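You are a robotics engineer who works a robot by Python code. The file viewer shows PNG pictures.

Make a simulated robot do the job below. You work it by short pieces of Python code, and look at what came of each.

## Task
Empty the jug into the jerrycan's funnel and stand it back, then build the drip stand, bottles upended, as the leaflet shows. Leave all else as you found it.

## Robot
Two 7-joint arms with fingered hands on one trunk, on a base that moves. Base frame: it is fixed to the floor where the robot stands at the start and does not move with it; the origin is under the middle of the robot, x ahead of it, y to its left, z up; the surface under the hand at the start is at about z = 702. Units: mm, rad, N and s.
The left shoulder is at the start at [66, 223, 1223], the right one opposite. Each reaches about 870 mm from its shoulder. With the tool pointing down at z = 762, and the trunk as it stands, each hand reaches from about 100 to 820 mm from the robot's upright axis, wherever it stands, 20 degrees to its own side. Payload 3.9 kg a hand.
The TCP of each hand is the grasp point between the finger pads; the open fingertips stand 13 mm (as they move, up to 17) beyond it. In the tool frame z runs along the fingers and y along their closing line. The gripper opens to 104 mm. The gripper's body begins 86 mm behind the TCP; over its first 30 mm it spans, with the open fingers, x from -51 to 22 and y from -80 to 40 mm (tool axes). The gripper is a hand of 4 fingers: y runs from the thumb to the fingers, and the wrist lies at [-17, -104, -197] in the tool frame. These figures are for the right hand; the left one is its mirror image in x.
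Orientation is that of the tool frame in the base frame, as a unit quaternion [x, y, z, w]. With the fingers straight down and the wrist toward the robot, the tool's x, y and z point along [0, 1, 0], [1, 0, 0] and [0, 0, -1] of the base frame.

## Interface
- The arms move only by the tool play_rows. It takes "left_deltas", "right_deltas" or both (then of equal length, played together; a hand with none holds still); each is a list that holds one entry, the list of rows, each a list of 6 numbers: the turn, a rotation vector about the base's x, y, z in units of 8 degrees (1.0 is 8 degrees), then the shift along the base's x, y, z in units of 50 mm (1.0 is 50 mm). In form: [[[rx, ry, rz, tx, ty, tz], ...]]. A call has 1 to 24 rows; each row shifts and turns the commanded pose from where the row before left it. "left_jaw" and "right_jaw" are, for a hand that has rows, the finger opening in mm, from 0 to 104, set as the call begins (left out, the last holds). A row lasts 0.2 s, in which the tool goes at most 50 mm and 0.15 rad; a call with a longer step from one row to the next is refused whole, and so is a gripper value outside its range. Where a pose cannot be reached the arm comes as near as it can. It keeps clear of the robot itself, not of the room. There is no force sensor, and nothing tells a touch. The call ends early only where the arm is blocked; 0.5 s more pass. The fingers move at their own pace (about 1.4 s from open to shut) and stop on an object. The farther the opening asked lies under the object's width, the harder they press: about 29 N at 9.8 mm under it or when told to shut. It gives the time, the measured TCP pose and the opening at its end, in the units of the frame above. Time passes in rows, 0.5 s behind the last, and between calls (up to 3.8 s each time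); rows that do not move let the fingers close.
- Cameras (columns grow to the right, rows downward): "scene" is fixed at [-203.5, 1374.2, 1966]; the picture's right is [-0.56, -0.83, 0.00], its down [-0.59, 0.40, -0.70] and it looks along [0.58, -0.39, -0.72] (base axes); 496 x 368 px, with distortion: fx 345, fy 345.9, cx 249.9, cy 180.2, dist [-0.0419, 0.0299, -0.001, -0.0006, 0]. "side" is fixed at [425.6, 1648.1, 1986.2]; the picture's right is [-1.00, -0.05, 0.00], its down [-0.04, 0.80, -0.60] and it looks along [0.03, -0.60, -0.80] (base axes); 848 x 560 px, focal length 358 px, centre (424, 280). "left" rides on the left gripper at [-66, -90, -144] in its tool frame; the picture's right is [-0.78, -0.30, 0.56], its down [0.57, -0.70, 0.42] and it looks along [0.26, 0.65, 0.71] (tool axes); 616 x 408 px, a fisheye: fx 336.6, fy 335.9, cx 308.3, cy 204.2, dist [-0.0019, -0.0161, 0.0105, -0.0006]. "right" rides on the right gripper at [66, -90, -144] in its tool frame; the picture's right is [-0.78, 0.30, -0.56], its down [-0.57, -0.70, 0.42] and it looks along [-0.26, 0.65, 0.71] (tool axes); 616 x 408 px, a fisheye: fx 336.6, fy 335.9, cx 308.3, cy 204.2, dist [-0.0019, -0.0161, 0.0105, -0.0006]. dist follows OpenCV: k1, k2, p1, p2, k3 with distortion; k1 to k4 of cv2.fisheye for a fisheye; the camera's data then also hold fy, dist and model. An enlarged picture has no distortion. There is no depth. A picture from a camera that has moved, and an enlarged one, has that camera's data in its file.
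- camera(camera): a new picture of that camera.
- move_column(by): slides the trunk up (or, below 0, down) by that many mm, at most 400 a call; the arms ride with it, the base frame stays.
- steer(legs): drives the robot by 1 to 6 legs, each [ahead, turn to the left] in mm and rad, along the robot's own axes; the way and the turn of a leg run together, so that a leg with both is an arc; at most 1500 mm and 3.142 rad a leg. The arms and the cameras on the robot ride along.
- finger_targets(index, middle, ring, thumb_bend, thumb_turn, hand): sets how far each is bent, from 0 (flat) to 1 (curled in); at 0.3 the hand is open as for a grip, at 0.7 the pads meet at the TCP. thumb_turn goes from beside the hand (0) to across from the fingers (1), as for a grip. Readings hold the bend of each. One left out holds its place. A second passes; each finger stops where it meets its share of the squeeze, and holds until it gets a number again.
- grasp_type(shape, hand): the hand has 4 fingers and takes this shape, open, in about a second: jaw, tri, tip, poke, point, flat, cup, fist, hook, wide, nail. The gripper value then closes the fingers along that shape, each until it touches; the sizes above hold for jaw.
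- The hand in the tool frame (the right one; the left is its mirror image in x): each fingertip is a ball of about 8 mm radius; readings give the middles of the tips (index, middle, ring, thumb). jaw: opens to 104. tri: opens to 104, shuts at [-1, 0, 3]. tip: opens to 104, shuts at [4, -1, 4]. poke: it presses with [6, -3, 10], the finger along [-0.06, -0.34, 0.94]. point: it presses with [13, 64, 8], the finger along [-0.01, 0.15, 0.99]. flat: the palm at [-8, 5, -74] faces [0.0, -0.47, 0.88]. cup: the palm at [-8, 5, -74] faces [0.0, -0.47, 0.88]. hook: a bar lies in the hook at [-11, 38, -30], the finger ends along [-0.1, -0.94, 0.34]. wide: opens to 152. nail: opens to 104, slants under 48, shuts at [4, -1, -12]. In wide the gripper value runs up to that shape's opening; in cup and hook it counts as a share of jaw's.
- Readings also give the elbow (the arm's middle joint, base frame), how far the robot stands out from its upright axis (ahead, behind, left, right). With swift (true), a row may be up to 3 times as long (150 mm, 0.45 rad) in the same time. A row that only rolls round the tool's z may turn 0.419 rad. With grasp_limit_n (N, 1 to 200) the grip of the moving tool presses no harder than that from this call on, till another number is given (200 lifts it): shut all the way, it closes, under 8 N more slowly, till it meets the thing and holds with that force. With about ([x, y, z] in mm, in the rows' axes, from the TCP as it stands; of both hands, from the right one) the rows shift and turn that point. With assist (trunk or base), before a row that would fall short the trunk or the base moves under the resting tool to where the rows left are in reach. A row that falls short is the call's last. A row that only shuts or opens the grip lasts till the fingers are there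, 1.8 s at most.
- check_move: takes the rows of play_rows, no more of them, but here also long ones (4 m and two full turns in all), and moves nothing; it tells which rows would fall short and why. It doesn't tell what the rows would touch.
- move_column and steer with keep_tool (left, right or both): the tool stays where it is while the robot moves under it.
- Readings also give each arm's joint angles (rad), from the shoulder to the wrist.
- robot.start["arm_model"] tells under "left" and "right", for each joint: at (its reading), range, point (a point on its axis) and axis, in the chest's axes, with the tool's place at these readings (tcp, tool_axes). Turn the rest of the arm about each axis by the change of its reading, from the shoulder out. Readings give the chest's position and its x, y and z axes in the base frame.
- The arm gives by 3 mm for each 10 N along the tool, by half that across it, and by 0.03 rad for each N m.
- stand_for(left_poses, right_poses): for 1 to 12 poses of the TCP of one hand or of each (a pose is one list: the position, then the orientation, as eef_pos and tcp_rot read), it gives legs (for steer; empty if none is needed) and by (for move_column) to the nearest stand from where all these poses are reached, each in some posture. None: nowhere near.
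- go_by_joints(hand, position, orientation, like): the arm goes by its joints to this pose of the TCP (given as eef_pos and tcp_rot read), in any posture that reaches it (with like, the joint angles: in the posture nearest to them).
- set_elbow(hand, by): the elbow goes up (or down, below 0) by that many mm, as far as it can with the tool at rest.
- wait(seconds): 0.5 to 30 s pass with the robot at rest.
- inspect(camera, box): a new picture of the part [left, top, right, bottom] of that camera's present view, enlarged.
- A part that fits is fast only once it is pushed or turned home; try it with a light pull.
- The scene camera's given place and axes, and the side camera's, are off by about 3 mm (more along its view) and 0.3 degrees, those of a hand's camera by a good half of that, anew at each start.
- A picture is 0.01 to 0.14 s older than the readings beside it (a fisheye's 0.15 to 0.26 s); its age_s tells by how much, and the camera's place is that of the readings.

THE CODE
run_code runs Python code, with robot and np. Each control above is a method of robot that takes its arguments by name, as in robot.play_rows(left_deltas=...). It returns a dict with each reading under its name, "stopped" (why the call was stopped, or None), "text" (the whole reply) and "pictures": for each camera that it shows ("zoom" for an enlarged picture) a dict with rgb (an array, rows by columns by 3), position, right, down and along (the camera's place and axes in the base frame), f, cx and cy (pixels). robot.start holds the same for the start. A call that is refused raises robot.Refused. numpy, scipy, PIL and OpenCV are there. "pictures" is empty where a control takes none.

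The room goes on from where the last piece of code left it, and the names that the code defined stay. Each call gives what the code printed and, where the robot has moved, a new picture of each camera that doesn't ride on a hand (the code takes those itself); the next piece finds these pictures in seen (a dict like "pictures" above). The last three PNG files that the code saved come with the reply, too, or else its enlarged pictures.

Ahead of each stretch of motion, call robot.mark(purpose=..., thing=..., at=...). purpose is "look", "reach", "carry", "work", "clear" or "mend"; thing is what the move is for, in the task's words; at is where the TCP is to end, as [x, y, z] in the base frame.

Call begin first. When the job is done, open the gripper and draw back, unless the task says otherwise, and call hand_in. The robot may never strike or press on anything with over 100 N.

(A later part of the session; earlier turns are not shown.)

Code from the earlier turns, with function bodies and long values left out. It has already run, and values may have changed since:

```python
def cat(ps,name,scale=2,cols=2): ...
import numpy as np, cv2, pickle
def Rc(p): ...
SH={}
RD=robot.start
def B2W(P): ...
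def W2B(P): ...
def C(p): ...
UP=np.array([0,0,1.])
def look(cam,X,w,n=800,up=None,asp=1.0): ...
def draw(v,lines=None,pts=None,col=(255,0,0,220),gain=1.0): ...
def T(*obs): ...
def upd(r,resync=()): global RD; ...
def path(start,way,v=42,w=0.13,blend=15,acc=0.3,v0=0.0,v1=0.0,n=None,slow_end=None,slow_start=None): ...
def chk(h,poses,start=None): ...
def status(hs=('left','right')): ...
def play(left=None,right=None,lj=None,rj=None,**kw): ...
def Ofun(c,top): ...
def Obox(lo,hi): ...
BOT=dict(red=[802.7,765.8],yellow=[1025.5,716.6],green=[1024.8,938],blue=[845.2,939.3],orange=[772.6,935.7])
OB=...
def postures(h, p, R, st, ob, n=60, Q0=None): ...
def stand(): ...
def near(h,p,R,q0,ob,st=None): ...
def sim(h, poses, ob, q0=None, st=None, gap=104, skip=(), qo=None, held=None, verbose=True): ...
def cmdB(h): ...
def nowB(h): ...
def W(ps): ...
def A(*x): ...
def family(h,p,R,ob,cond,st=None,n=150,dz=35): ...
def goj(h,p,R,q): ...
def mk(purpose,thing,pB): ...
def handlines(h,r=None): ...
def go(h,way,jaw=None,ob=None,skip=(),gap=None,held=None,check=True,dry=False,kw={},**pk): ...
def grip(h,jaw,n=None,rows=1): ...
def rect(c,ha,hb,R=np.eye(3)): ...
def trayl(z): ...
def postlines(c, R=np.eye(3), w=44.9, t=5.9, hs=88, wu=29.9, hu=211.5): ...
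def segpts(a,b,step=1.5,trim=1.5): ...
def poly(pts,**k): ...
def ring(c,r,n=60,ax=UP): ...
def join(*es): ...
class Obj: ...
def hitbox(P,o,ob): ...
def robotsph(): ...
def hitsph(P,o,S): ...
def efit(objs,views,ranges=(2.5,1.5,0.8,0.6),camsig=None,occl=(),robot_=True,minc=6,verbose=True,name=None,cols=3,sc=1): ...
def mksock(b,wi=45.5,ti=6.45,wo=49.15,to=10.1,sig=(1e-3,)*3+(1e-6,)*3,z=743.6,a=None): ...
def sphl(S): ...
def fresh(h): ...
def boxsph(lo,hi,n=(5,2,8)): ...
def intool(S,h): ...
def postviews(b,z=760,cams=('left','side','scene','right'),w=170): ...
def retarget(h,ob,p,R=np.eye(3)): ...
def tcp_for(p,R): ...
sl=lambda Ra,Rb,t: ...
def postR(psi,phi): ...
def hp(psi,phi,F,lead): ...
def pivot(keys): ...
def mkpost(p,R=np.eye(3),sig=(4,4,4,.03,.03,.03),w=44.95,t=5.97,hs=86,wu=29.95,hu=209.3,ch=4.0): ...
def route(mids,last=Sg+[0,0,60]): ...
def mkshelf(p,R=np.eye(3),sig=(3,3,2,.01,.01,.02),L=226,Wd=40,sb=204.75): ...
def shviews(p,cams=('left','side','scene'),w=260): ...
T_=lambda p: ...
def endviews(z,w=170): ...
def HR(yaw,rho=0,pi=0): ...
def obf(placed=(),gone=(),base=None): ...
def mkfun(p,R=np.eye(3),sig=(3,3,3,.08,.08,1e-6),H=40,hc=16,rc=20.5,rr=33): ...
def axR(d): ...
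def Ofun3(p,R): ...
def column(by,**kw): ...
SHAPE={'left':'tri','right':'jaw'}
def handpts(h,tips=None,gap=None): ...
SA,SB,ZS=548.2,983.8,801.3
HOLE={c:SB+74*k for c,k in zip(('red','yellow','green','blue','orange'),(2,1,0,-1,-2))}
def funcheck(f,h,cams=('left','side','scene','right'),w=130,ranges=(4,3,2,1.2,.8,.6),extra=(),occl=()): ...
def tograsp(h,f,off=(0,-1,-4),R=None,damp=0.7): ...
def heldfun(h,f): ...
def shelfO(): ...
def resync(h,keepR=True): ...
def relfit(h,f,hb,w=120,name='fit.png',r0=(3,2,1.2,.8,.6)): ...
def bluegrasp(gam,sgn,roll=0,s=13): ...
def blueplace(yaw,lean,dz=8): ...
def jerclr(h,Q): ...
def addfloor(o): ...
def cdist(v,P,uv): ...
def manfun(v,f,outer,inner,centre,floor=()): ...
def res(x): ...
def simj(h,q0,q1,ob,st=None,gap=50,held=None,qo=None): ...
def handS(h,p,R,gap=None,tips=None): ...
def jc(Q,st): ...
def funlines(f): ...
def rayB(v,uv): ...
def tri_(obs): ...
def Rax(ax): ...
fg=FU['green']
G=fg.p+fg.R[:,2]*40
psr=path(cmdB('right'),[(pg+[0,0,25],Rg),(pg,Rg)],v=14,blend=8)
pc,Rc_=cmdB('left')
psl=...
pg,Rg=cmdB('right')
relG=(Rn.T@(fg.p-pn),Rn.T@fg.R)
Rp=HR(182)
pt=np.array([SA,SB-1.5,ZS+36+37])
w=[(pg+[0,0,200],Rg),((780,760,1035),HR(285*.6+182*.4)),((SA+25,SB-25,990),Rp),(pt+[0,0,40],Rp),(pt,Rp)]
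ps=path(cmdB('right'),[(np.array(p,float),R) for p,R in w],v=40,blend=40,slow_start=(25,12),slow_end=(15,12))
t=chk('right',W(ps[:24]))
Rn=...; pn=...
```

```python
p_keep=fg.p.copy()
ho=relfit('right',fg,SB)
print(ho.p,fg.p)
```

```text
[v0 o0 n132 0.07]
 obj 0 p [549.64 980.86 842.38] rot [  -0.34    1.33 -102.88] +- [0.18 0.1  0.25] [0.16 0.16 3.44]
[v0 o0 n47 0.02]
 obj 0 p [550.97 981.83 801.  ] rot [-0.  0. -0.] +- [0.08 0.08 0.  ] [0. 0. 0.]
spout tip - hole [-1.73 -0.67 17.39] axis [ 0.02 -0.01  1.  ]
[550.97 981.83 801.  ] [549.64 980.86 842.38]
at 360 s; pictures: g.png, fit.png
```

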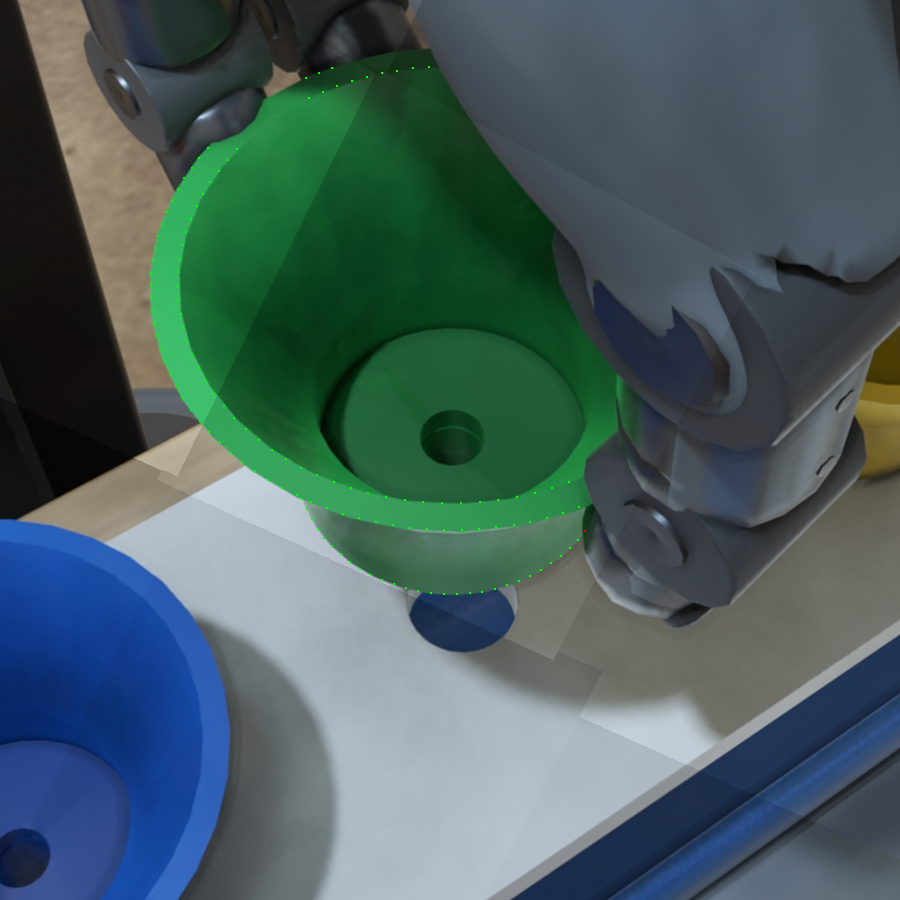

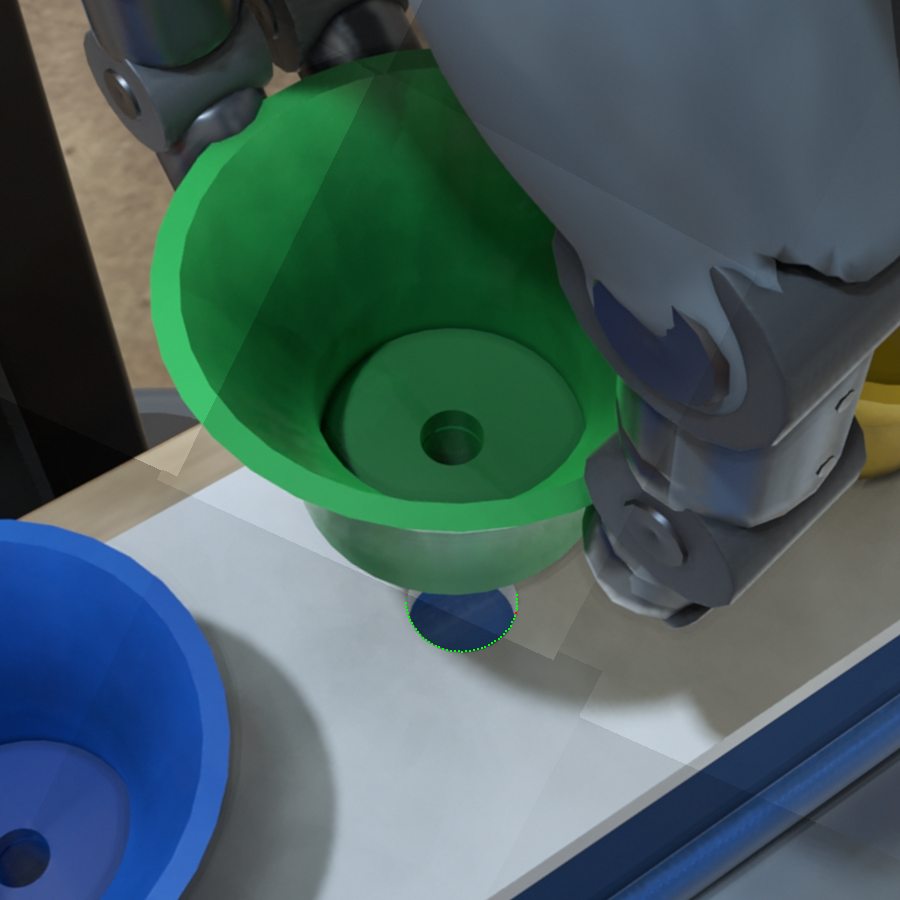

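```python
pc,Rc_=cmdB('right');d=np.array([1.0,1.0,0]);fg.p=p_keep.copy()
pn0,_=nowB('right')
mk('carry','green funnel',pc+d+[0,0,-39])
r=go('right',[(pc+d+[0,0,-4],Rc_),(pc+d+[0,0,-35],Rc_)],v=8,blend=3)
status(('right',));print(RD['right_fingertips'])
pn,Rn=nowB('right');fg.p=fg.p+pn-pn0
vs=funcheck(fg,'right',cams=('right','side'),ranges=(3,2,1.2,.8))
```

```text
right B [549.71 983.9  838.9 ] err [ 0.51  0.6  -0.4 ] [0.25 0.06 0.06] gap 51.0 q [ 1.52  0.26 -2.09  1.56 -0.78  0.92  1.03] elb [ 689.84  741.26 1253.2 ]
t 362.2 chest [ 307.26  922.12 1271.8 ] base [76.5, 966.9, 0.261]
[[9.7, 31.5, 4.2], [-11.0, 30.3, 4.4], [-30.0, -5.6, -64.3], [-0.1, -38.0, 3.3]]
[v0 o0 n113 0.08] [v1 o0 n79 0.07]
 obj 0 p [549.19 983.48 804.4 ] rot [  -0.26    1.52 -102.87] +- [0.31 0.36 0.64] [0.15 0.18 3.44]
rim in tool [ 1.03 -0.14 -5.5 ] axis [ 0.02 -0.02  1.  ] spout tip [548.77 983.85 780.41]
at 362 s; pictures: scene, side, fit.png
```

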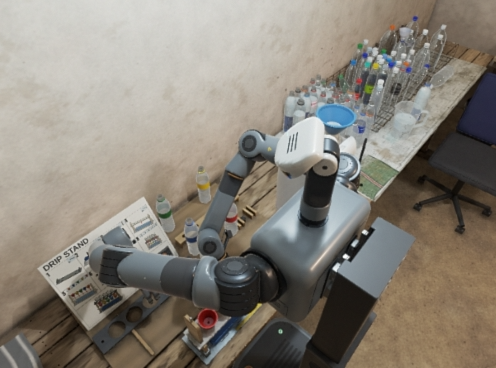

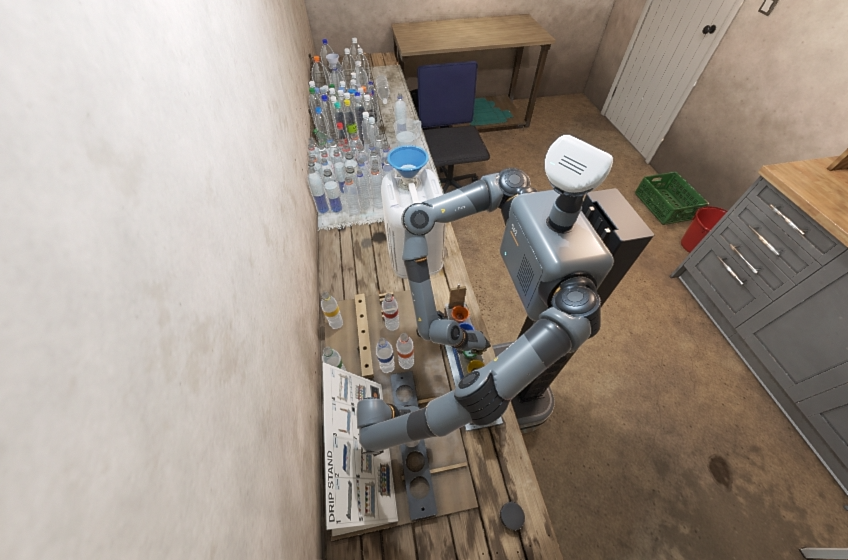

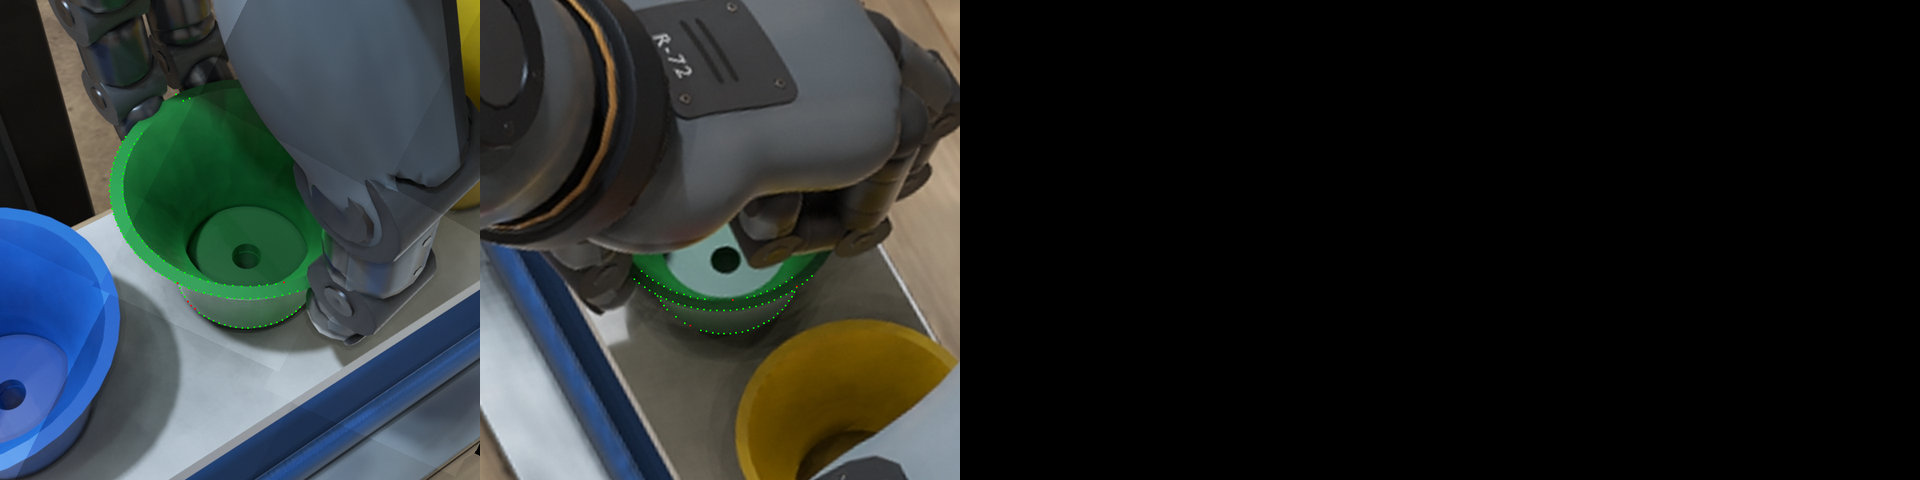

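```python
pc,Rc_=cmdB('right')
r=go('right',[(pc+[-.3,0,-2.6],Rc_)],v=3,blend=1)
mk('clear','green funnel',pc+[0,0,90])
r=grip('right',80)
OB['s_green']=Ofun([SA,HOLE['green']],ZS+40)
import os;print([f for f in os.listdir('.') if f.endswith('.png')]);print(os.getcwd())
vB=[look(c,B2W(np.array([808,690,720.])),130,640,up=UP) for c in('side','scene')]
vA=[look(c,B2W(np.array([936,853,720.])),130,640,up=UP) for c in('side','scene')]
cat(vB+vA,'a.png',1,2)
```

```text
right gap 82.0 tips [[10.5, 48.3, 4.1], [-11.3, 48.1, 3.7], [-30.1, -7.3, -55.6], [0.6, -48.7, 3.3]] bend [0.39, 0.39, 0.96, 0.38, 0.99]
['leaf.png', 'fit.png', 'a.png', 'g.png', 'c.png', 'z3.png', 'z1.png', 'l.png', 'u.png', 'z2.png', 'f.png', 'b.png']
/workdir/runs/start0
at 365 s; pictures: scene, side, a.png
```

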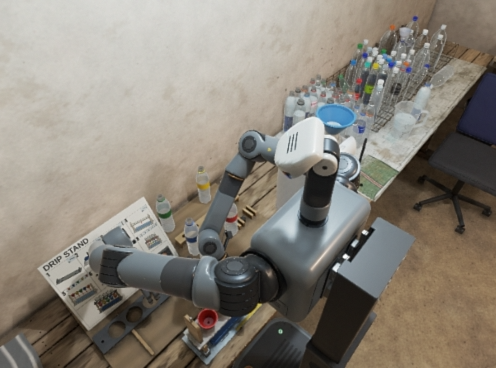

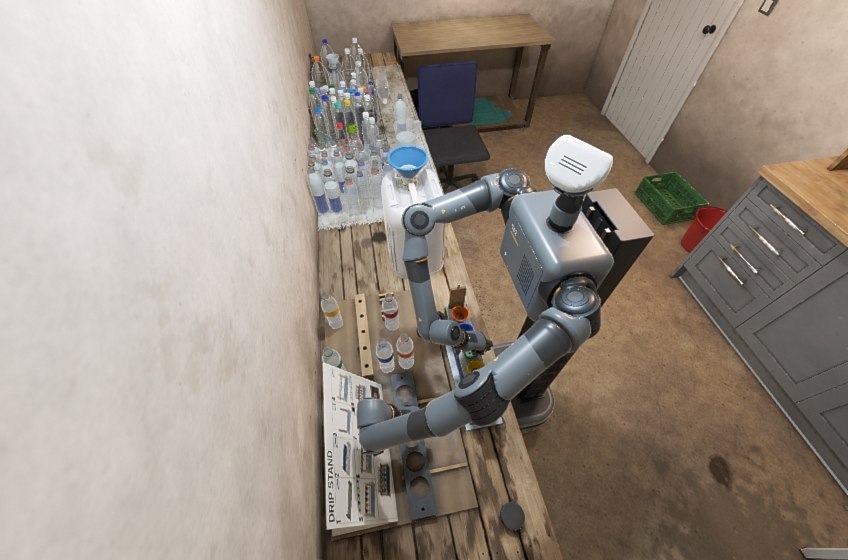

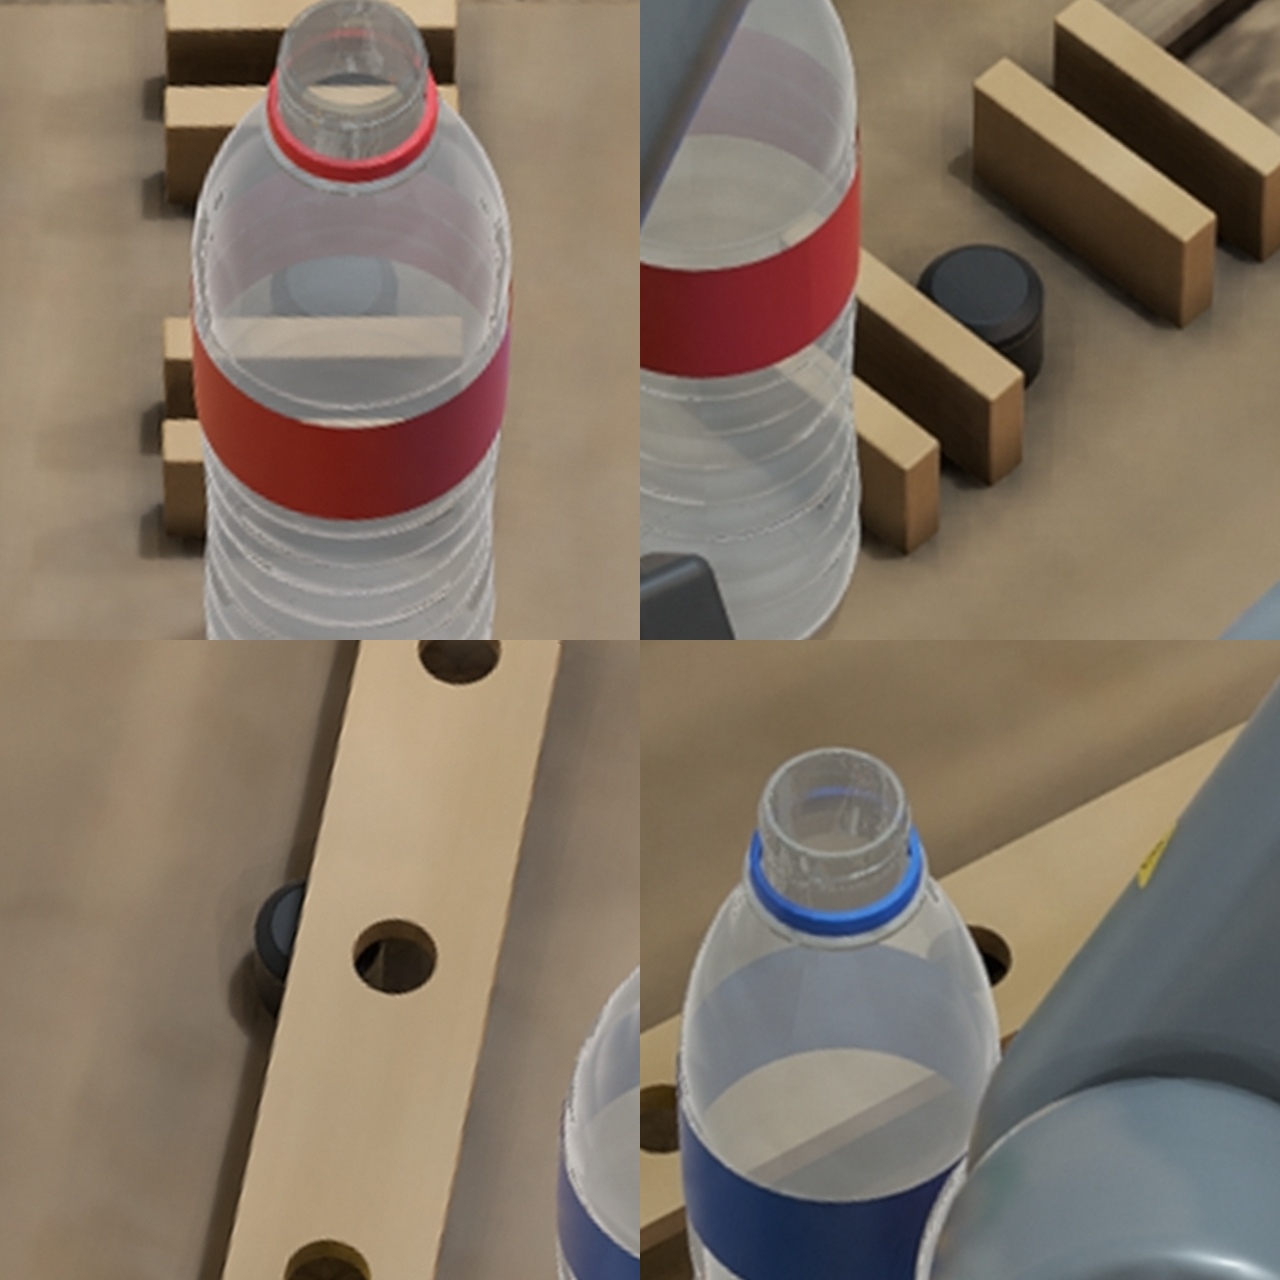

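View /workdir/runs/start0/leaf.png

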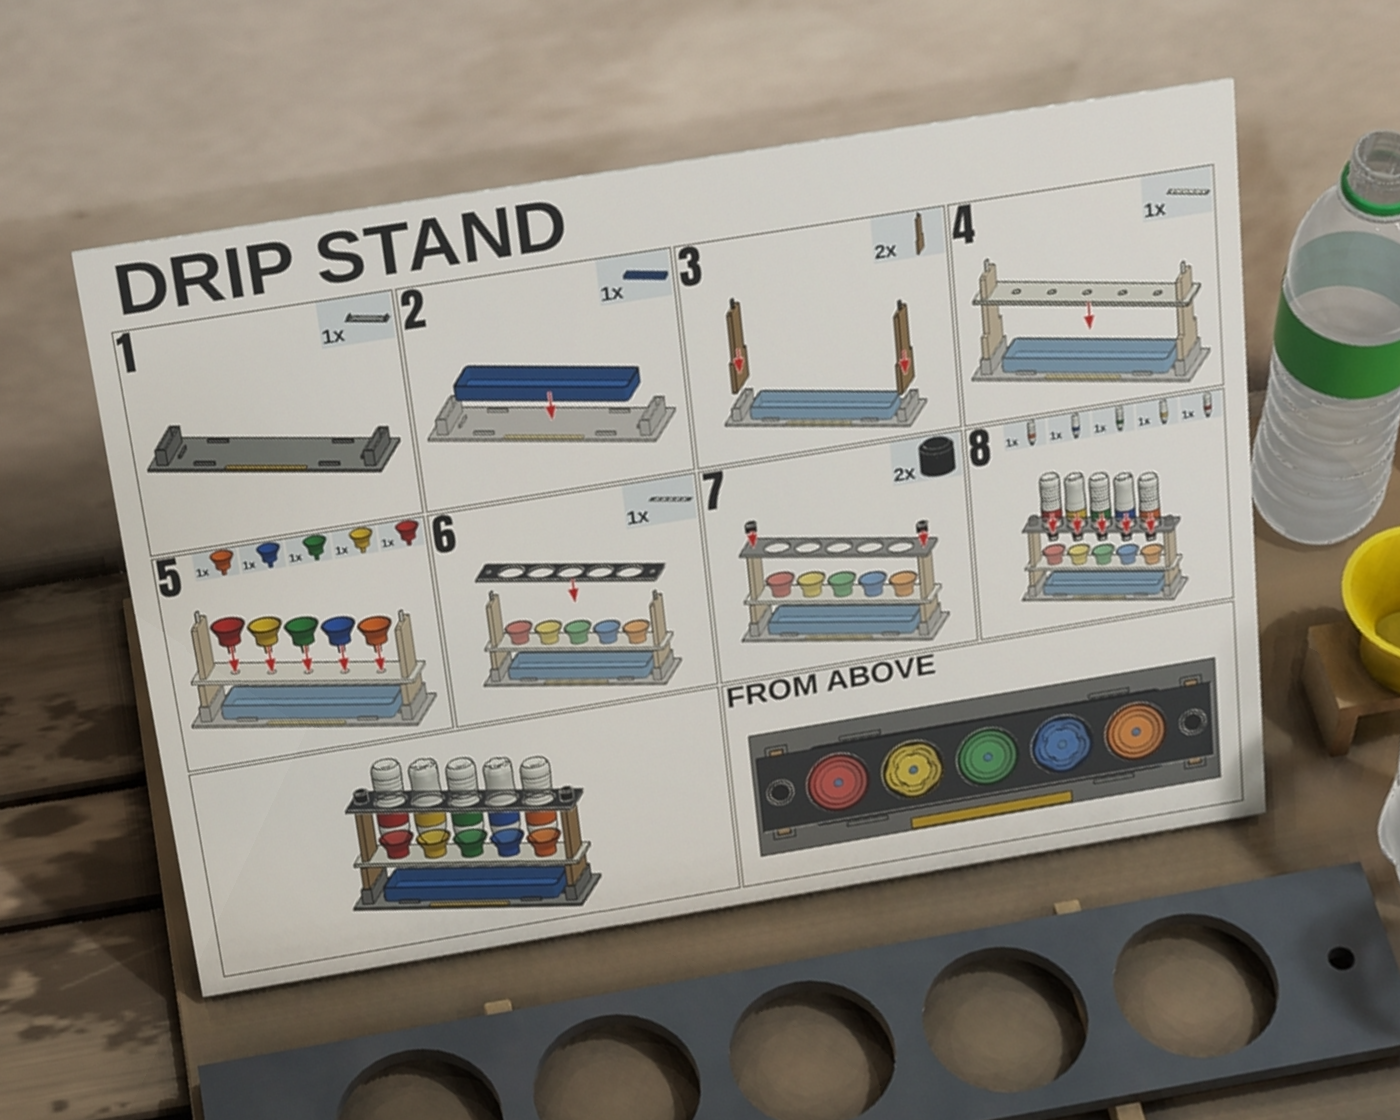

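```python
print(OB.keys());print(BOT)
pl,Rl=nowB('left');pr,Rr=nowB('right')
vs=[look('right',B2W(pl+[0,0,40]),220,640,up=UP),look('left',B2W(pr+[0,0,40]),220,640,up=UP),look('scene',B2W(pl+[0,0,40]),220,640,up=UP),look('side',B2W(pr+[0,0,40]),220,640,up=UP)]
cat(vs,'a.png',1,2)
```

```text
dict_keys(['table', 'wall', 'jer', 'jfun', 'leaf', 'rack', 'sockL', 'sockR', 'tray', 'plate', 'b_red', 'b_yellow', 'b_green', 'b_blue', 'b_orange', 'post1', 'post2', 'shelf', 's_red', 's_yellow', 's_orange', 's_blue', 's_green'])
{'red': [802.7, 765.8], 'yellow': [1025.5, 716.6], 'green': [1024.8, 938], 'blue': [845.2, 939.3], 'orange': [772.6, 935.7]}
at 365 s; pictures: a.png
```

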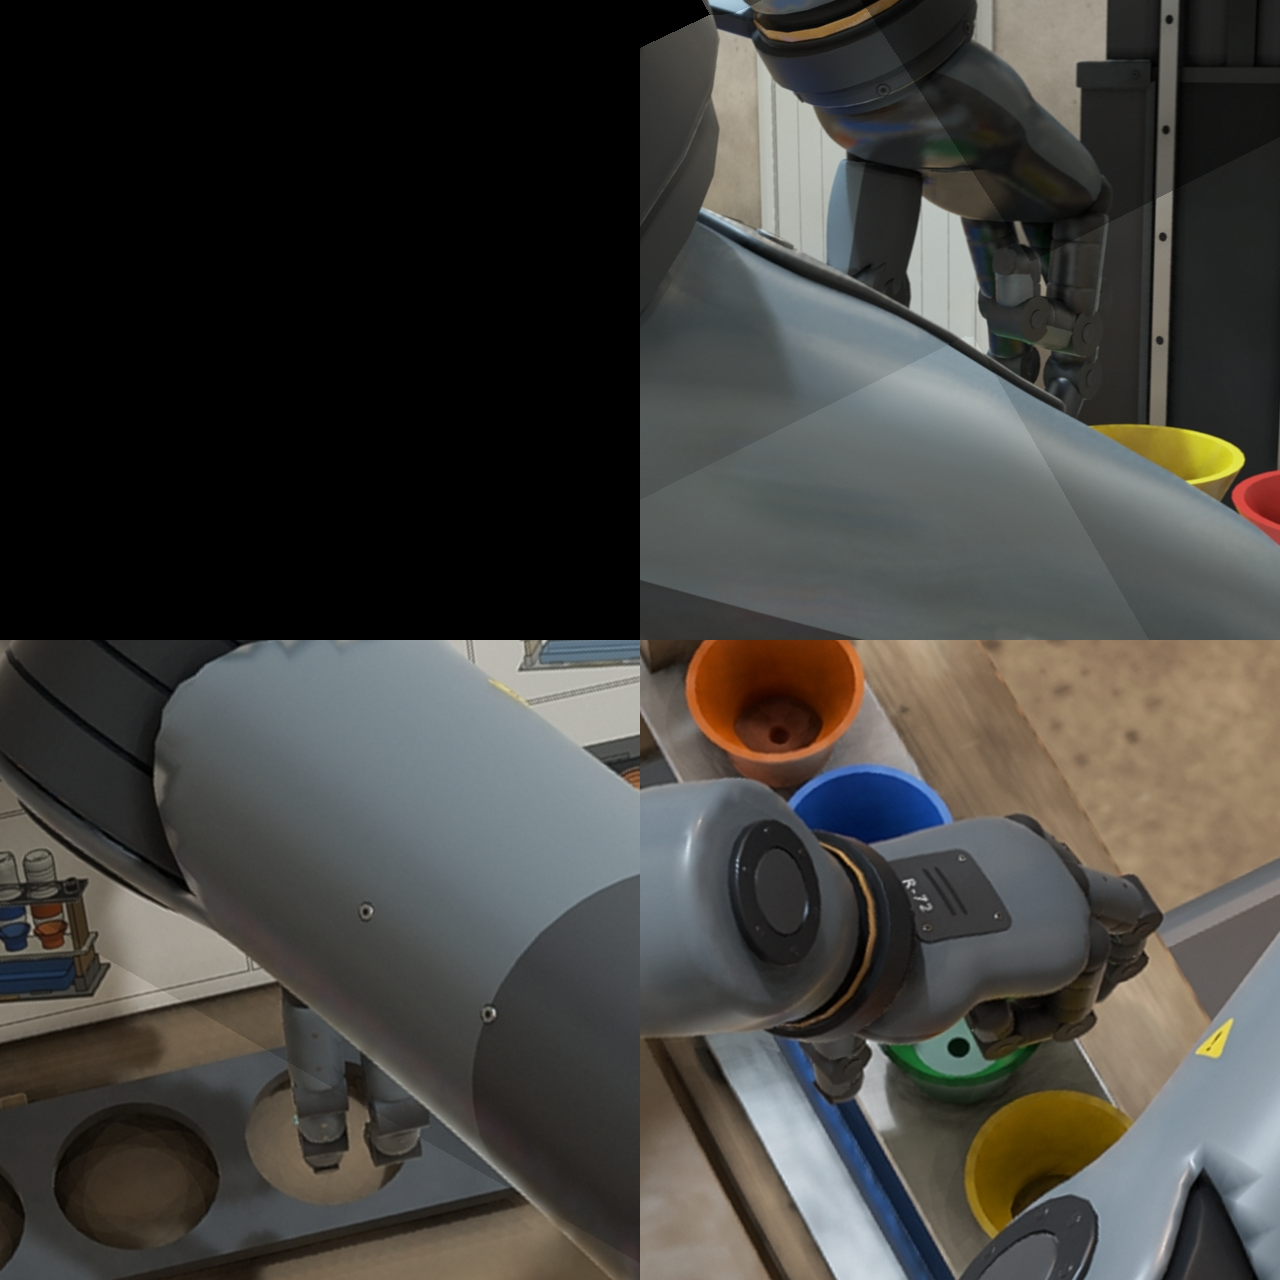

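```python
print(len(SH),list(SH[list(SH)[-1]].keys()))
pr,Rr=nowB('right')
v1=look('right',B2W(pr+Rr@[12,40,-30]),130,900,up=B2W(pr+Rr@[0,0,-100])-B2W(pr))
v2=look('left',B2W(pr+Rr@[-11,40,-30]),130,900,up=UP)
def toolgrid(p,R,x):
    L=[]
    for y in range(-20,81,10): L.append(B2W(np.array([p+R@[x,y,z] for z in (-90,-40,10)])))
    for z in range(-90,11,10): L.append(B2W(np.array([p+R@[x,y,z] for y in (-20,30,80)])))
    return L
cat([draw(v1,toolgrid(pr,Rr,21),col=(255,0,0,110),gain=1.8),draw(v2,toolgrid(pr,Rr,-20),col=(255,0,0,110),gain=1.8)],'a.png',1,2)
print(RD['right_fingertips'],RD['right_bend'])
```

```text
270 ['cam', 'full', 'pics', 'tcp', 'r']
[[10.5, 48.3, 4.1], [-11.3, 48.1, 3.7], [-30.1, -7.3, -55.6], [0.6, -48.7, 3.3]] [0.39, 0.39, 0.96, 0.38, 0.99]
at 365 s; pictures: a.png
```

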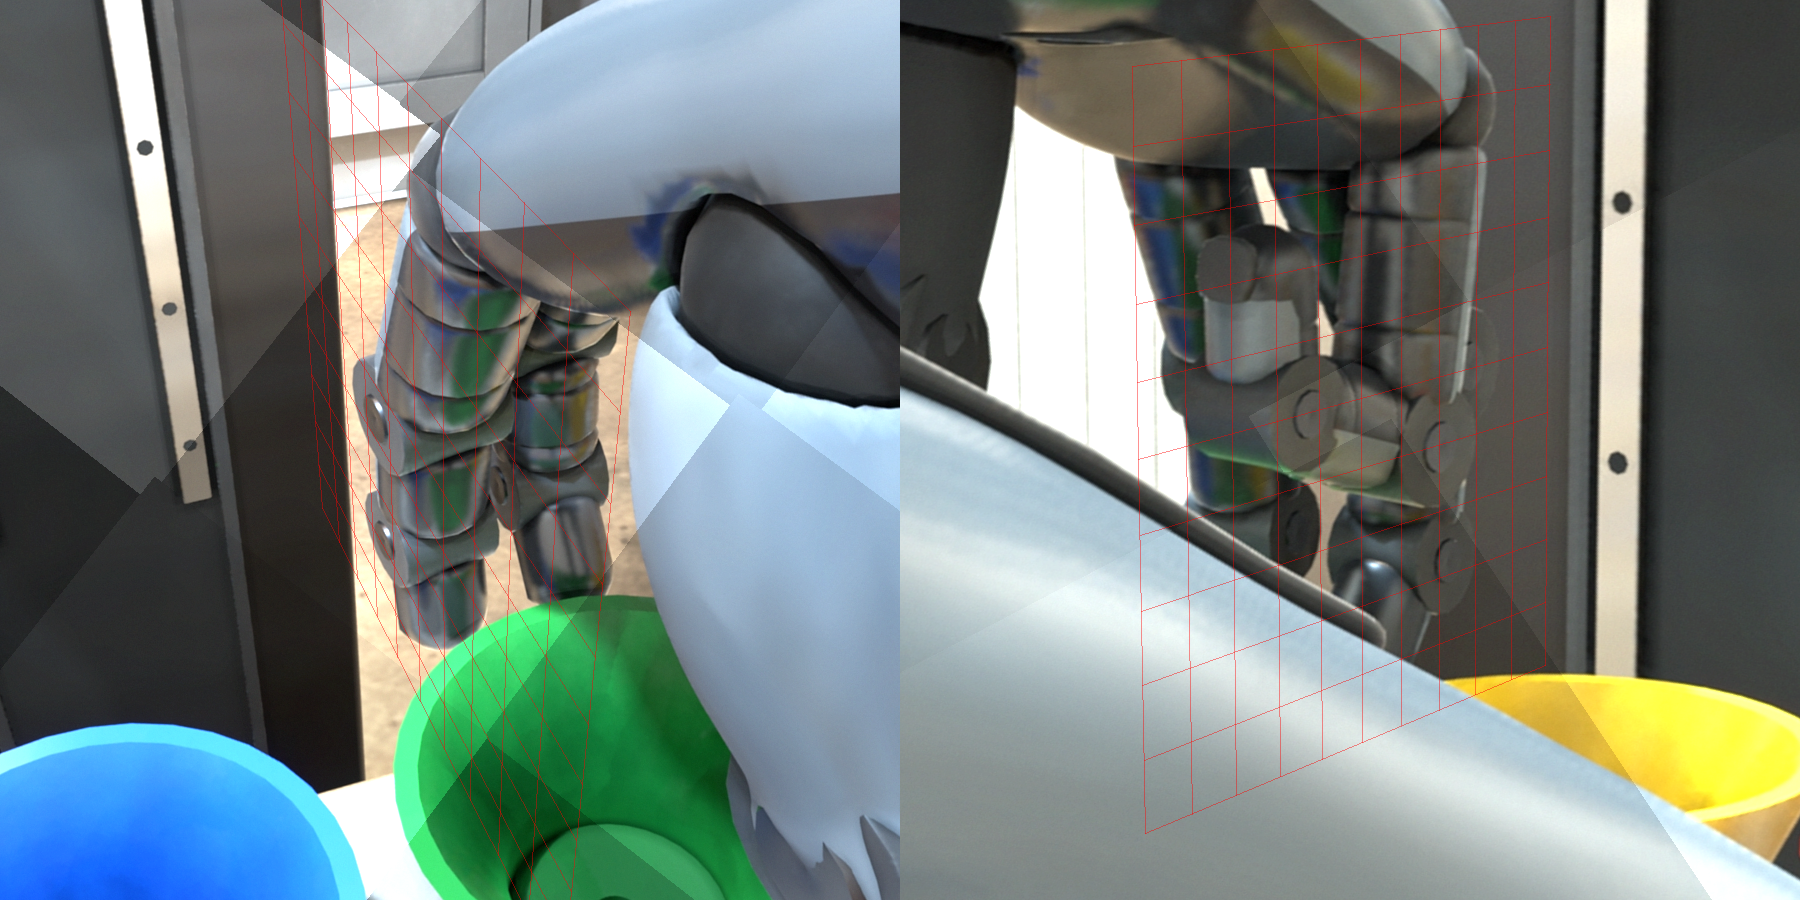

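```python
def onplane(v,uv,p,R,x):
    o,d=rayB(v,uv);o=R.T@(o-p);d=R.T@d;t=(x-o[0])/d[0];return (o+d*t)
print(onplane(v1,(375,413),pr,Rr,21),onplane(v1,(386,538),pr,Rr,21))
print(onplane(v2,(1448-900,556),pr,Rr,-20),onplane(v2,(1440-900,445),pr,Rr,-41),onplane(v2,(1310-900,412),pr,Rr,-40))
L=[]
for sid,s in SH.items():
    if s['cam'] in('left','right') and s.get('r') is not None:
        h=s['cam'];b=s['r'].get(h+'_bend')
        if b and b[0]>0.54: L.append((sid,h,b,s['r'][h+'_fingertips'][0],len(s['pics'])))
for l in L: print(l)
```

```text
[ 21.    46.32 -34.82] [ 21.    43.67 -12.95]
[-20.    53.53 -12.6 ] [-41.    19.17 -37.49] [-40.    -9.36 -46.48]
at 365 s; pictures: none, as the robot has not moved
```

```python
import collections
for sid,s in list(SH.items()):
    if s['cam'] in('left','right'):
        r_=s.get('r');h=s['cam']
        try: print(sid,h,r_[h+'_bend'],r_[h+'_fingertips'][0],len(s['pics']))
        except Exception as e: print(sid,h,type(r_),e if not isinstance(r_,dict) else list(r_)[:5])
```

```text
L0 left <class 'dict'> ['stopped', 'text', 'taken']
R0 right <class 'dict'> ['stopped', 'text', 'taken']
left4 left <class 'dict'> ['stopped', 'text', 'taken']
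right5 right <class 'dict'> ['stopped', 'text', 'taken']
left6 left <class 'dict'> ['stopped', 'text', 'taken']
right7 right <class 'dict'> ['stopped', 'text', 'taken']
left10 left <class 'dict'> ['stopped', 'text', 'taken']
right11 right <class 'dict'> ['stopped', 'text', 'taken']
left13 left <class 'dict'> ['stopped', 'text', 'taken']
right14 right <class 'dict'> ['stopped', 'text', 'taken']
left16 left <class 'dict'> ['stopped', 'text', 'taken']
right17 right <class 'dict'> ['stopped', 'text', 'taken']
left21 left <class 'dict'> ['stopped', 'text', 'taken']
right22 right <class 'dict'> ['stopped', 'text', 'taken']
left25 left <class 'dict'> ['stopped', 'text', 'taken']
left28 left <class 'dict'> ['stopped', 'text', 'taken']
left31 left <class 'dict'> ['stopped', 'text', 'taken']
left34 left <class 'dict'> ['stopped', 'text', 'taken']
left35 left <class 'dict'> ['stopped', 'text', 'taken']
right36 right <class 'dict'> ['stopped', 'text', 'taken']
right39 right <class 'dict'> ['stopped', 'text', 'taken']
left43 left <class 'dict'> ['stopped', 'text', 'taken']
right44 right <class 'dict'> ['stopped', 'text', 'taken']
left45 left <class 'dict'> ['stopped', 'text', 'taken']
right46 right <class 'dict'> ['stopped', 'text', 'taken']
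right49 right <class 'dict'> ['stopped', 'text', 'taken']
left51 left <class 'dict'> ['stopped', 'text', 'taken']
left53 left <class 'dict'> ['stopped', 'text', 'taken']
right55 right <class 'dict'> ['stopped', 'text', 'taken']
left57 left <class 'dict'> ['stopped', 'text', 'taken']
right59 right <class 'dict'> ['stopped', 'text', 'taken']
right60 right <class 'dict'> ['stopped', 'text', 'taken']
left63 left <class 'dict'> ['stopped', 'text', 'taken']
left64 left <class 'dict'> ['stopped', 'text', 'taken']
right65 right <class 'dict'> ['stopped', 'text', 'taken']
left66 left <class 'dict'> ['stopped', 'text', 'taken']
left68 left <class 'dict'> ['stopped', 'text', 'taken']
right71 right <class 'dict'> ['stopped', 'text', 'taken']
left72 left <class 'dict'> ['stopped', 'text', 'taken']
left75 left <class 'dict'> ['stopped', 'text', 'taken']
left78 left <class 'dict'> ['stopped', 'text', 'taken']
left81 left <class 'dict'> ['stopped', 'text', 'taken']
left84 left <class 'dict'> ['stopped', 'text', 'taken']
left87 left <class 'dict'> ['stopped', 'text', 'taken']
right90 right <class 'dict'> ['stopped', 'text', 'taken']
left91 left <class 'dict'> ['stopped', 'text', 'taken']
left94 left <class 'dict'> ['stopped', 'text', 'taken']
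left99 left <class 'dict'> ['stopped', 'text', 'taken']
right100 right <class 'dict'> ['stopped', 'text', 'taken']
left101 left <class 'dict'> ['stopped', 'text', 'taken']
right104 right <class 'dict'> ['stopped', 'text', 'taken']
left105 left <class 'dict'> ['stopped', 'text', 'taken']
right108 right <class 'dict'> ['stopped', 'text', 'taken']
left109 left <class 'dict'> ['stopped', 'text', 'taken']
right111 right <class 'dict'> ['stopped', 'text', 'taken']
left113 left <class 'dict'> ['stopped', 'text', 'taken']
right115 right <class 'dict'> ['stopped', 'text', 'taken']
left116 left <class 'dict'> ['stopped', 'text', 'taken']
right118 right <class 'dict'> ['stopped', 'text', 'taken']
left119 left <class 'dict'> ['stopped', 'text', 'taken']
right121 right <class 'dict'> ['stopped', 'text', 'taken']
left123 left <class 'dict'> ['stopped', 'text', 'taken']
right125 right <class 'dict'> ['stopped', 'text', 'taken']
left127 left <class 'dict'> ['stopped', 'text', 'taken']
right130 right <class 'dict'> ['stopped', 'text', 'taken']
left131 left <class 'dict'> ['stopped', 'text', 'taken']
right134 right <class 'dict'> ['stopped', 'text', 'taken']
left135 left <class 'dict'> ['stopped', 'text', 'taken']
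right138 right <class 'dict'> ['stopped', 'text', 'taken']
left139 left <class 'dict'> ['stopped', 'text', 'taken']
right142 right <class 'dict'> ['stopped', 'text', 'taken']
right145 right <class 'dict'> ['stopped', 'text', 'taken']
left146 left <class 'dict'> ['stopped', 'text', 'taken']
left147 left <class 'dict'> ['stopped', 'text', 'taken']
left150 left <class 'dict'> ['stopped', 'text', 'taken']
left153 left <class 'dict'> ['stopped', 'text', 'taken']
right156 right <class 'dict'> ['stopped', 'text', 'taken']
left157 left <class 'dict'> ['stopped', 'text', 'taken']
right160 right <class 'dict'> ['stopped', 'text', 'taken']
left161 left <class 'dict'> ['stopped', 'text', 'taken']
right164 right <class 'dict'> ['stopped', 'text', 'taken']
left165 left <class 'dict'> ['stopped', 'text', 'taken']
right168 right <class 'dict'> ['stopped', 'text', 'taken']
left169 left <class 'dict'> ['stopped', 'text', 'taken']
right172 right <class 'dict'> ['stopped', 'text', 'taken']
left173 left <class 'dict'> ['stopped', 'text', 'taken']
right176 right <class 'dict'> ['stopped', 'text', 'taken']
left177 left <class 'dict'> ['stopped', 'text', 'taken']
right180 right <class 'dict'> ['stopped', 'text', 'taken']
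left181 left <class 'dict'> ['stopped', 'text', 'taken']
right184 right <class 'dict'> ['stopped', 'text', 'taken']
left185 left <class 'dict'> ['stopped', 'text', 'taken']
right188 right <class 'dict'> ['stopped', 'text', 'taken']
left189 left <class 'dict'> ['stopped', 'text', 'taken']
right192 right <class 'dict'> ['stopped', 'text', 'taken']
left193 left <class 'dict'> ['stopped', 'text', 'taken']
right196 right <class 'dict'> ['stopped', 'text', 'taken']
left197 left <class 'dict'> ['stopped', 'text', 'taken']
right200 right <class 'dict'> ['stopped', 'text', 'taken']
left201 left <class 'dict'> ['stopped', 'text', 'taken']
right204 right <class 'dict'> ['stopped', 'text', 'taken']
left205 left <class 'dict'> ['stopped', 'text', 'taken']
right208 right <class 'dict'> ['stopped', 'text', 'taken']
left209 left <class 'dict'> ['stopped', 'text', 'taken']
right212 right <class 'dict'> ['stopped', 'text', 'taken']
right215 right <class 'dict'> ['stopped', 'text', 'taken']
left216 left <class 'dict'> ['stopped', 'text', 'taken']
right219 right <class 'dict'> ['stopped', 'text', 'taken']
left220 left <class 'dict'> ['stopped', 'text', 'taken']
right223 right <class 'dict'> ['stopped', 'text', 'taken']
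right226 right <class 'dict'> ['stopped', 'text', 'taken']
right227 right <class 'dict'> ['stopped', 'text', 'taken']
right230 right <class 'dict'> ['stopped', 'text', 'taken']
right233 right <class 'dict'> ['stopped', 'text', 'taken']
right236 right <class 'dict'> ['stopped', 'text', 'taken']
left237 left <class 'dict'> ['stopped', 'text', 'taken']
left240 left <class 'dict'> ['stopped', 'text', 'taken']
right243 right <class 'dict'> ['stopped', 'text', 'taken']
left244 left <class 'dict'> ['stopped', 'text', 'taken']
right247 right <class 'dict'> ['stopped', 'text', 'taken']
left248 left <class 'dict'> ['stopped', 'text', 'taken']
left251 left <class 'dict'> ['stopped', 'text', 'taken']
right252 right <class 'dict'> ['stopped', 'text', 'taken']
right255 right <class 'dict'> ['stopped', 'text', 'taken']
right258 right <class 'dict'> ['stopped', 'text', 'taken']
right261 right <class 'dict'> ['stopped', 'text', 'taken']
left263 left <class 'dict'> ['stopped', 'text', 'taken']
right264 right <class 'dict'> ['stopped', 'text', 'taken']
right268 right <class 'dict'> ['stopped', 'text', 'taken']
left269 left <class 'dict'> ['stopped', 'text', 'taken']
at 365 s; pictures: none, as the robot has not moved
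```

```python
vs_,vc_=vB
print('cap top',T((vs_,335,287),(vc_,981-640,283)))
def onz(v,uv,z):
    o,d=rayB(v,uv);return o+d*(z-o[2])/d[2]
for nm,u1,u2 in (('c2 front-left(top)',(462,357),(990-640,400)),('c2 front-right(top)',(462,318),(1022-640,373)),):
    print(nm,T((vs_,*u1),(vc_,*u2)))
for nm,uv in (('c1 fl',(905-640,470)),('c1 fr',(938-640,441)),('c2 fl',(990-640,400)),('c2 fr',(1022-640,373)),('c3 fl',(1184-640,240)),('c3 fr',(1215-640,213)),('c3 bl',(975-640,83)),('c3 br',(1004-640,58)),('c4 bl',(1054-640,20))):
    print(nm,onz(vc_,uv,735.5))
print('c2 fl bottom',onz(vc_,(991-640,485),709.5),'cap',onz(vc_,(981-640,283),729),onz(vs_,(335,287),729))
v=look('scene',B2W(np.array([805,688,722.])),60,900,up=UP);v2=look('side',B2W(np.array([805,688,722.])),60,900,up=UP)
cat([draw(v,gain=1.8),draw(v2,gain=1.2)],'a.png',1,2)
```

```text
cap top (array([805.02, 687.71, 730.87]), np.float64(1.2347287546148098))
c2 front-left(top) (array([779.68, 710.37, 738.06]), np.float64(0.15236531778146192))
c2 front-right(top) (array([779.56, 701.4 , 738.55]), np.float64(0.19374687833096885))
c1 fl [780.58 728.65 735.5 ]
c1 fr [780.93 718.96 735.5 ]
c2 fl [780.66 704.42 735.5 ]
c2 fr [780.81 695.09 735.5 ]
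c3 fl [780.89 647.78 735.5 ]
c3 fr [781.18 638.29 735.5 ]
c3 bl [839.9  647.79 735.5 ]
c3 br [840.29 638.82 735.5 ]
c4 bl [840.   624.23 735.5 ]
c2 fl bottom [779.21 705.48 709.5 ] cap [806.12 680.76 729.  ] [799.94 683.59 729.  ]
at 365 s; pictures: a.png
```

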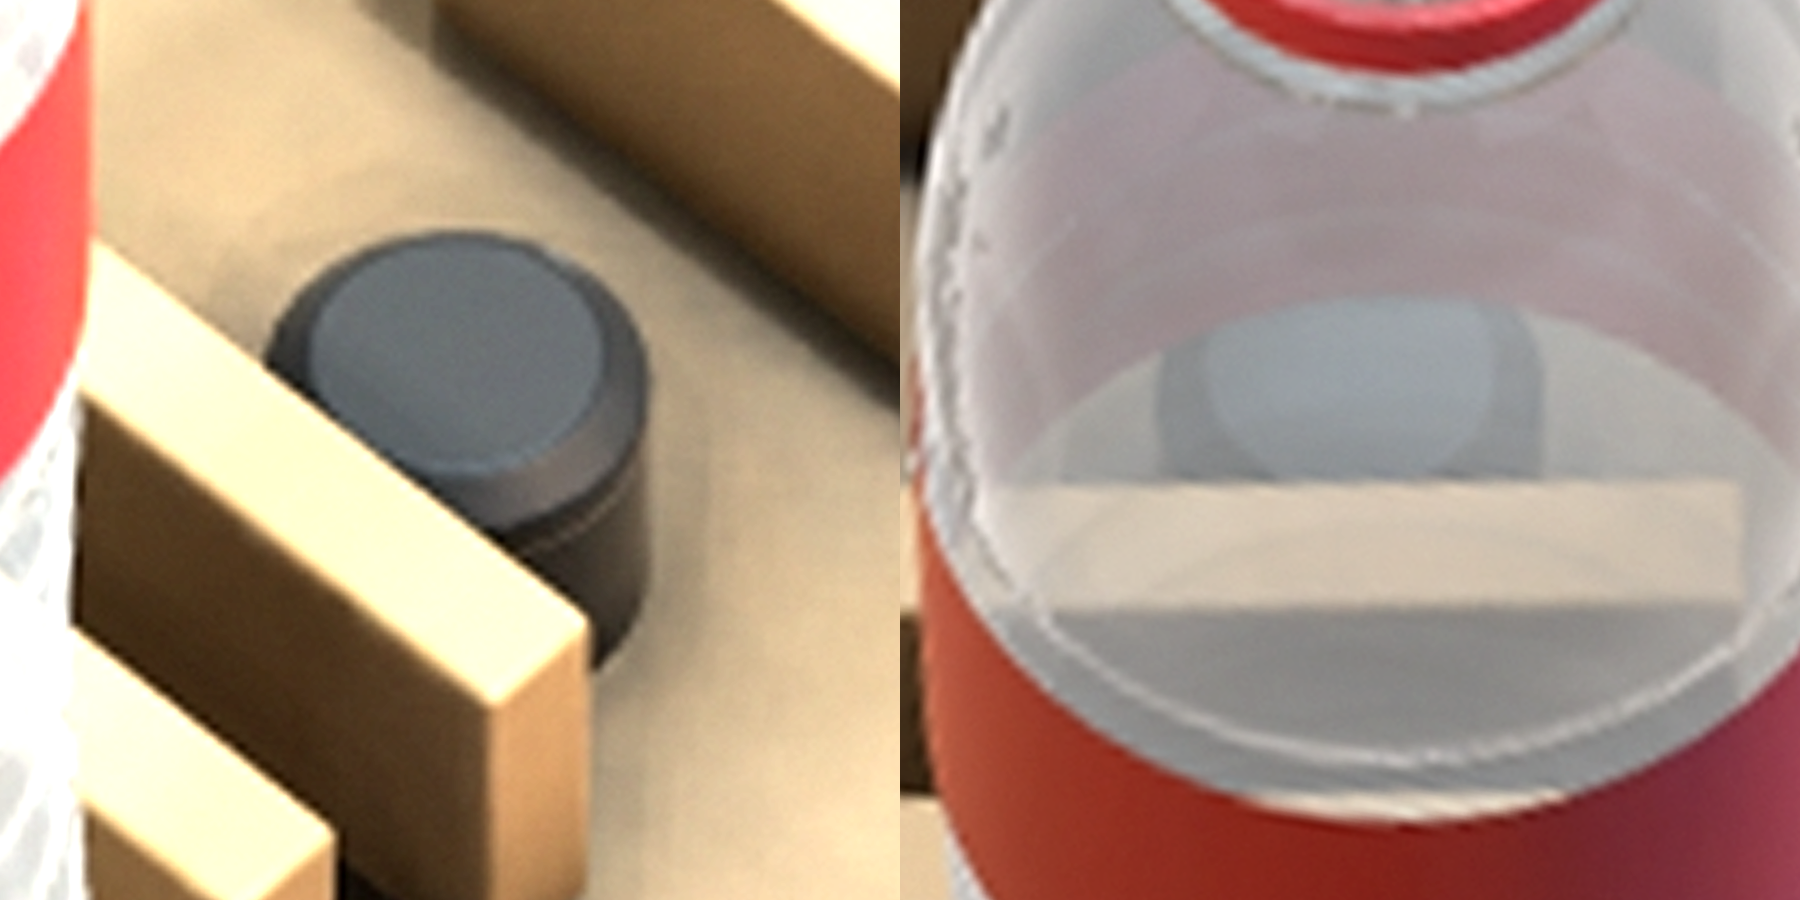

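```python
def rayB(v,uv):
    c=C(v);d=Rc(c)@np.array([(uv[0]-v['cx'])/v['f'],(uv[1]-v['cy'])/v['f'],1.]);o=W2B(c['position']);return o,(W2B(c['position']+d*100)-o)/np.linalg.norm(d*100)
print(onplane(v1,(375,413),pr,Rr,21),onplane(v1,(386,538),pr,Rr,21))
for nm,uv in (('c1 fl',(905-640,470)),('c2 fr',(1022-640,373)),('c3 fl',(1184-640,240)),('c3 bl',(975-640,83)),('c4 bl',(1054-640,20))):
    print(nm,onz(vc_,uv,738.3))
capB=np.array([805,687.7,709.])
OB['cleatL']=Obox([779.5,701.4,700],[840,734.5,738.3]);OB['cleatR']=Obox([779.5,620,700],[840,654,738.3])
SHAPE['right']='tip'
pc,Rc_=cmdB('right');PW=np.array([700,700,1010.])
w=[(pc+[0,0,110],Rc_),((620,850,1020),HR(190)),(PW,HR(205))]
ps=path(cmdB('right'),[(np.array(p,float),R) for p,R in w],v=40,blend=40,slow_start=(25,14))
Q=sim('right',ps,OB,gap=80,skip=('s_green',))
for yaw in (330,340,350,360):
  for rho in (0,):
    Rk=HR(yaw,rho);pk=capB+[0,0,16]-Rk@[4,0,0]
    w=[((790,680,1000),HR(280)),(pk+[0,-5,180],Rk),(pk,Rk)]
    ps2=path(ps[-1],[(np.array(p,float),R) for p,R in w],v=40,blend=40)
    print(yaw,end=' ');Q2=sim('right',ps2,OB,q0=Q[-1],gap=36,skip=('table',))
    print('     ',[(x[:4],x[5].round(2).tolist()) for x in postures('right',pk,Rk,stand(),OB,60)[:2]])
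```

```text
[ 21.    46.26 -34.78] [ 21.    43.59 -12.93]
c1 fl [779.5  734.46 738.3 ]
c2 fr [779.77 701.04 738.3 ]
c3 fl [779.92 653.94 738.3 ]
c3 bl [838.72 654.1  738.3 ]
c4 bl [838.84 630.65 738.3 ]
right n=15 err 0.0 margin 0.42(q3@14) arm 126 b_orange@0 hand 28 s_yellow@0 other 159 self 108 qend [ 1.82  1.15 -2.15  1.82 -1.05  1.55  0.29]
330 right n=24 err 0.0 margin 0.27(q3@17) arm 49 b_red@23 hand -5 cleatL@23 other 322 self 225 qend [ 1.35  0.72 -2.24  1.55 -2.56  0.88 -0.72]
      [((np.float64(43.0), np.float64(0.88), 43, 'jer'), [-0.03, 0.48, -0.64, 1.59, -0.29, -1.08, 1.39]), ((np.float64(20.0), np.float64(0.2), 20, 'jer'), [1.14, 0.87, -1.93, 1.58, -2.66, 0.97, -0.95])]
340 right n=25 err 0.0 margin 0.16(q5@24) arm 44 jer@24 hand -1 cleatL@24 other 321 self 223 qend [ 1.33  0.77 -2.23  1.59 -2.7   0.82 -0.79]
      [((np.float64(28.0), np.float64(0.45), 28, 'post2'), [-0.17, 0.04, -0.23, 1.57, -0.41, -0.88, 0.73]), ((np.float64(15.0), np.float64(0.35), 15, 'post2'), [-0.17, -0.05, -0.15, 1.57, -0.44, -0.85, 0.63])]
350 right n=27 err 0.8 margin 0.03(q5@26) arm 31 jer@25 hand 2 cleatL@26 other 321 self 221 qend [ 1.32  0.81 -2.23  1.61 -2.83  0.73 -0.86]
      [((np.float64(62.0), np.float64(0.67), 62, 'post2'), [-0.15, 0.27, -0.36, 1.62, -0.2, -0.85, 0.7]), ((np.float64(57.0), np.float64(0.62), 57, 'post2'), [-0.16, 0.22, -0.32, 1.61, -0.21, -0.84, 0.65])]
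360 right n=28 err 0.2 margin 0.03(q5@24) arm -40 jer@27 hand -3 cleatL@27 other 321 self 220 qend [ 0.7   1.08 -1.39  1.62 -2.83  0.64 -1.71]
      [((np.float64(41.0), np.float64(0.41), 43, 'post2'), [-0.17, 0.01, -0.11, 1.63, -0.07, -0.83, 0.11]), ((np.float64(40.0), np.float64(0.4), 42, 'post2'), [-0.17, -0.0, -0.11, 1.63, -0.07, -0.83, 0.1])]
at 365 s; pictures: none, as the robot has not moved
```

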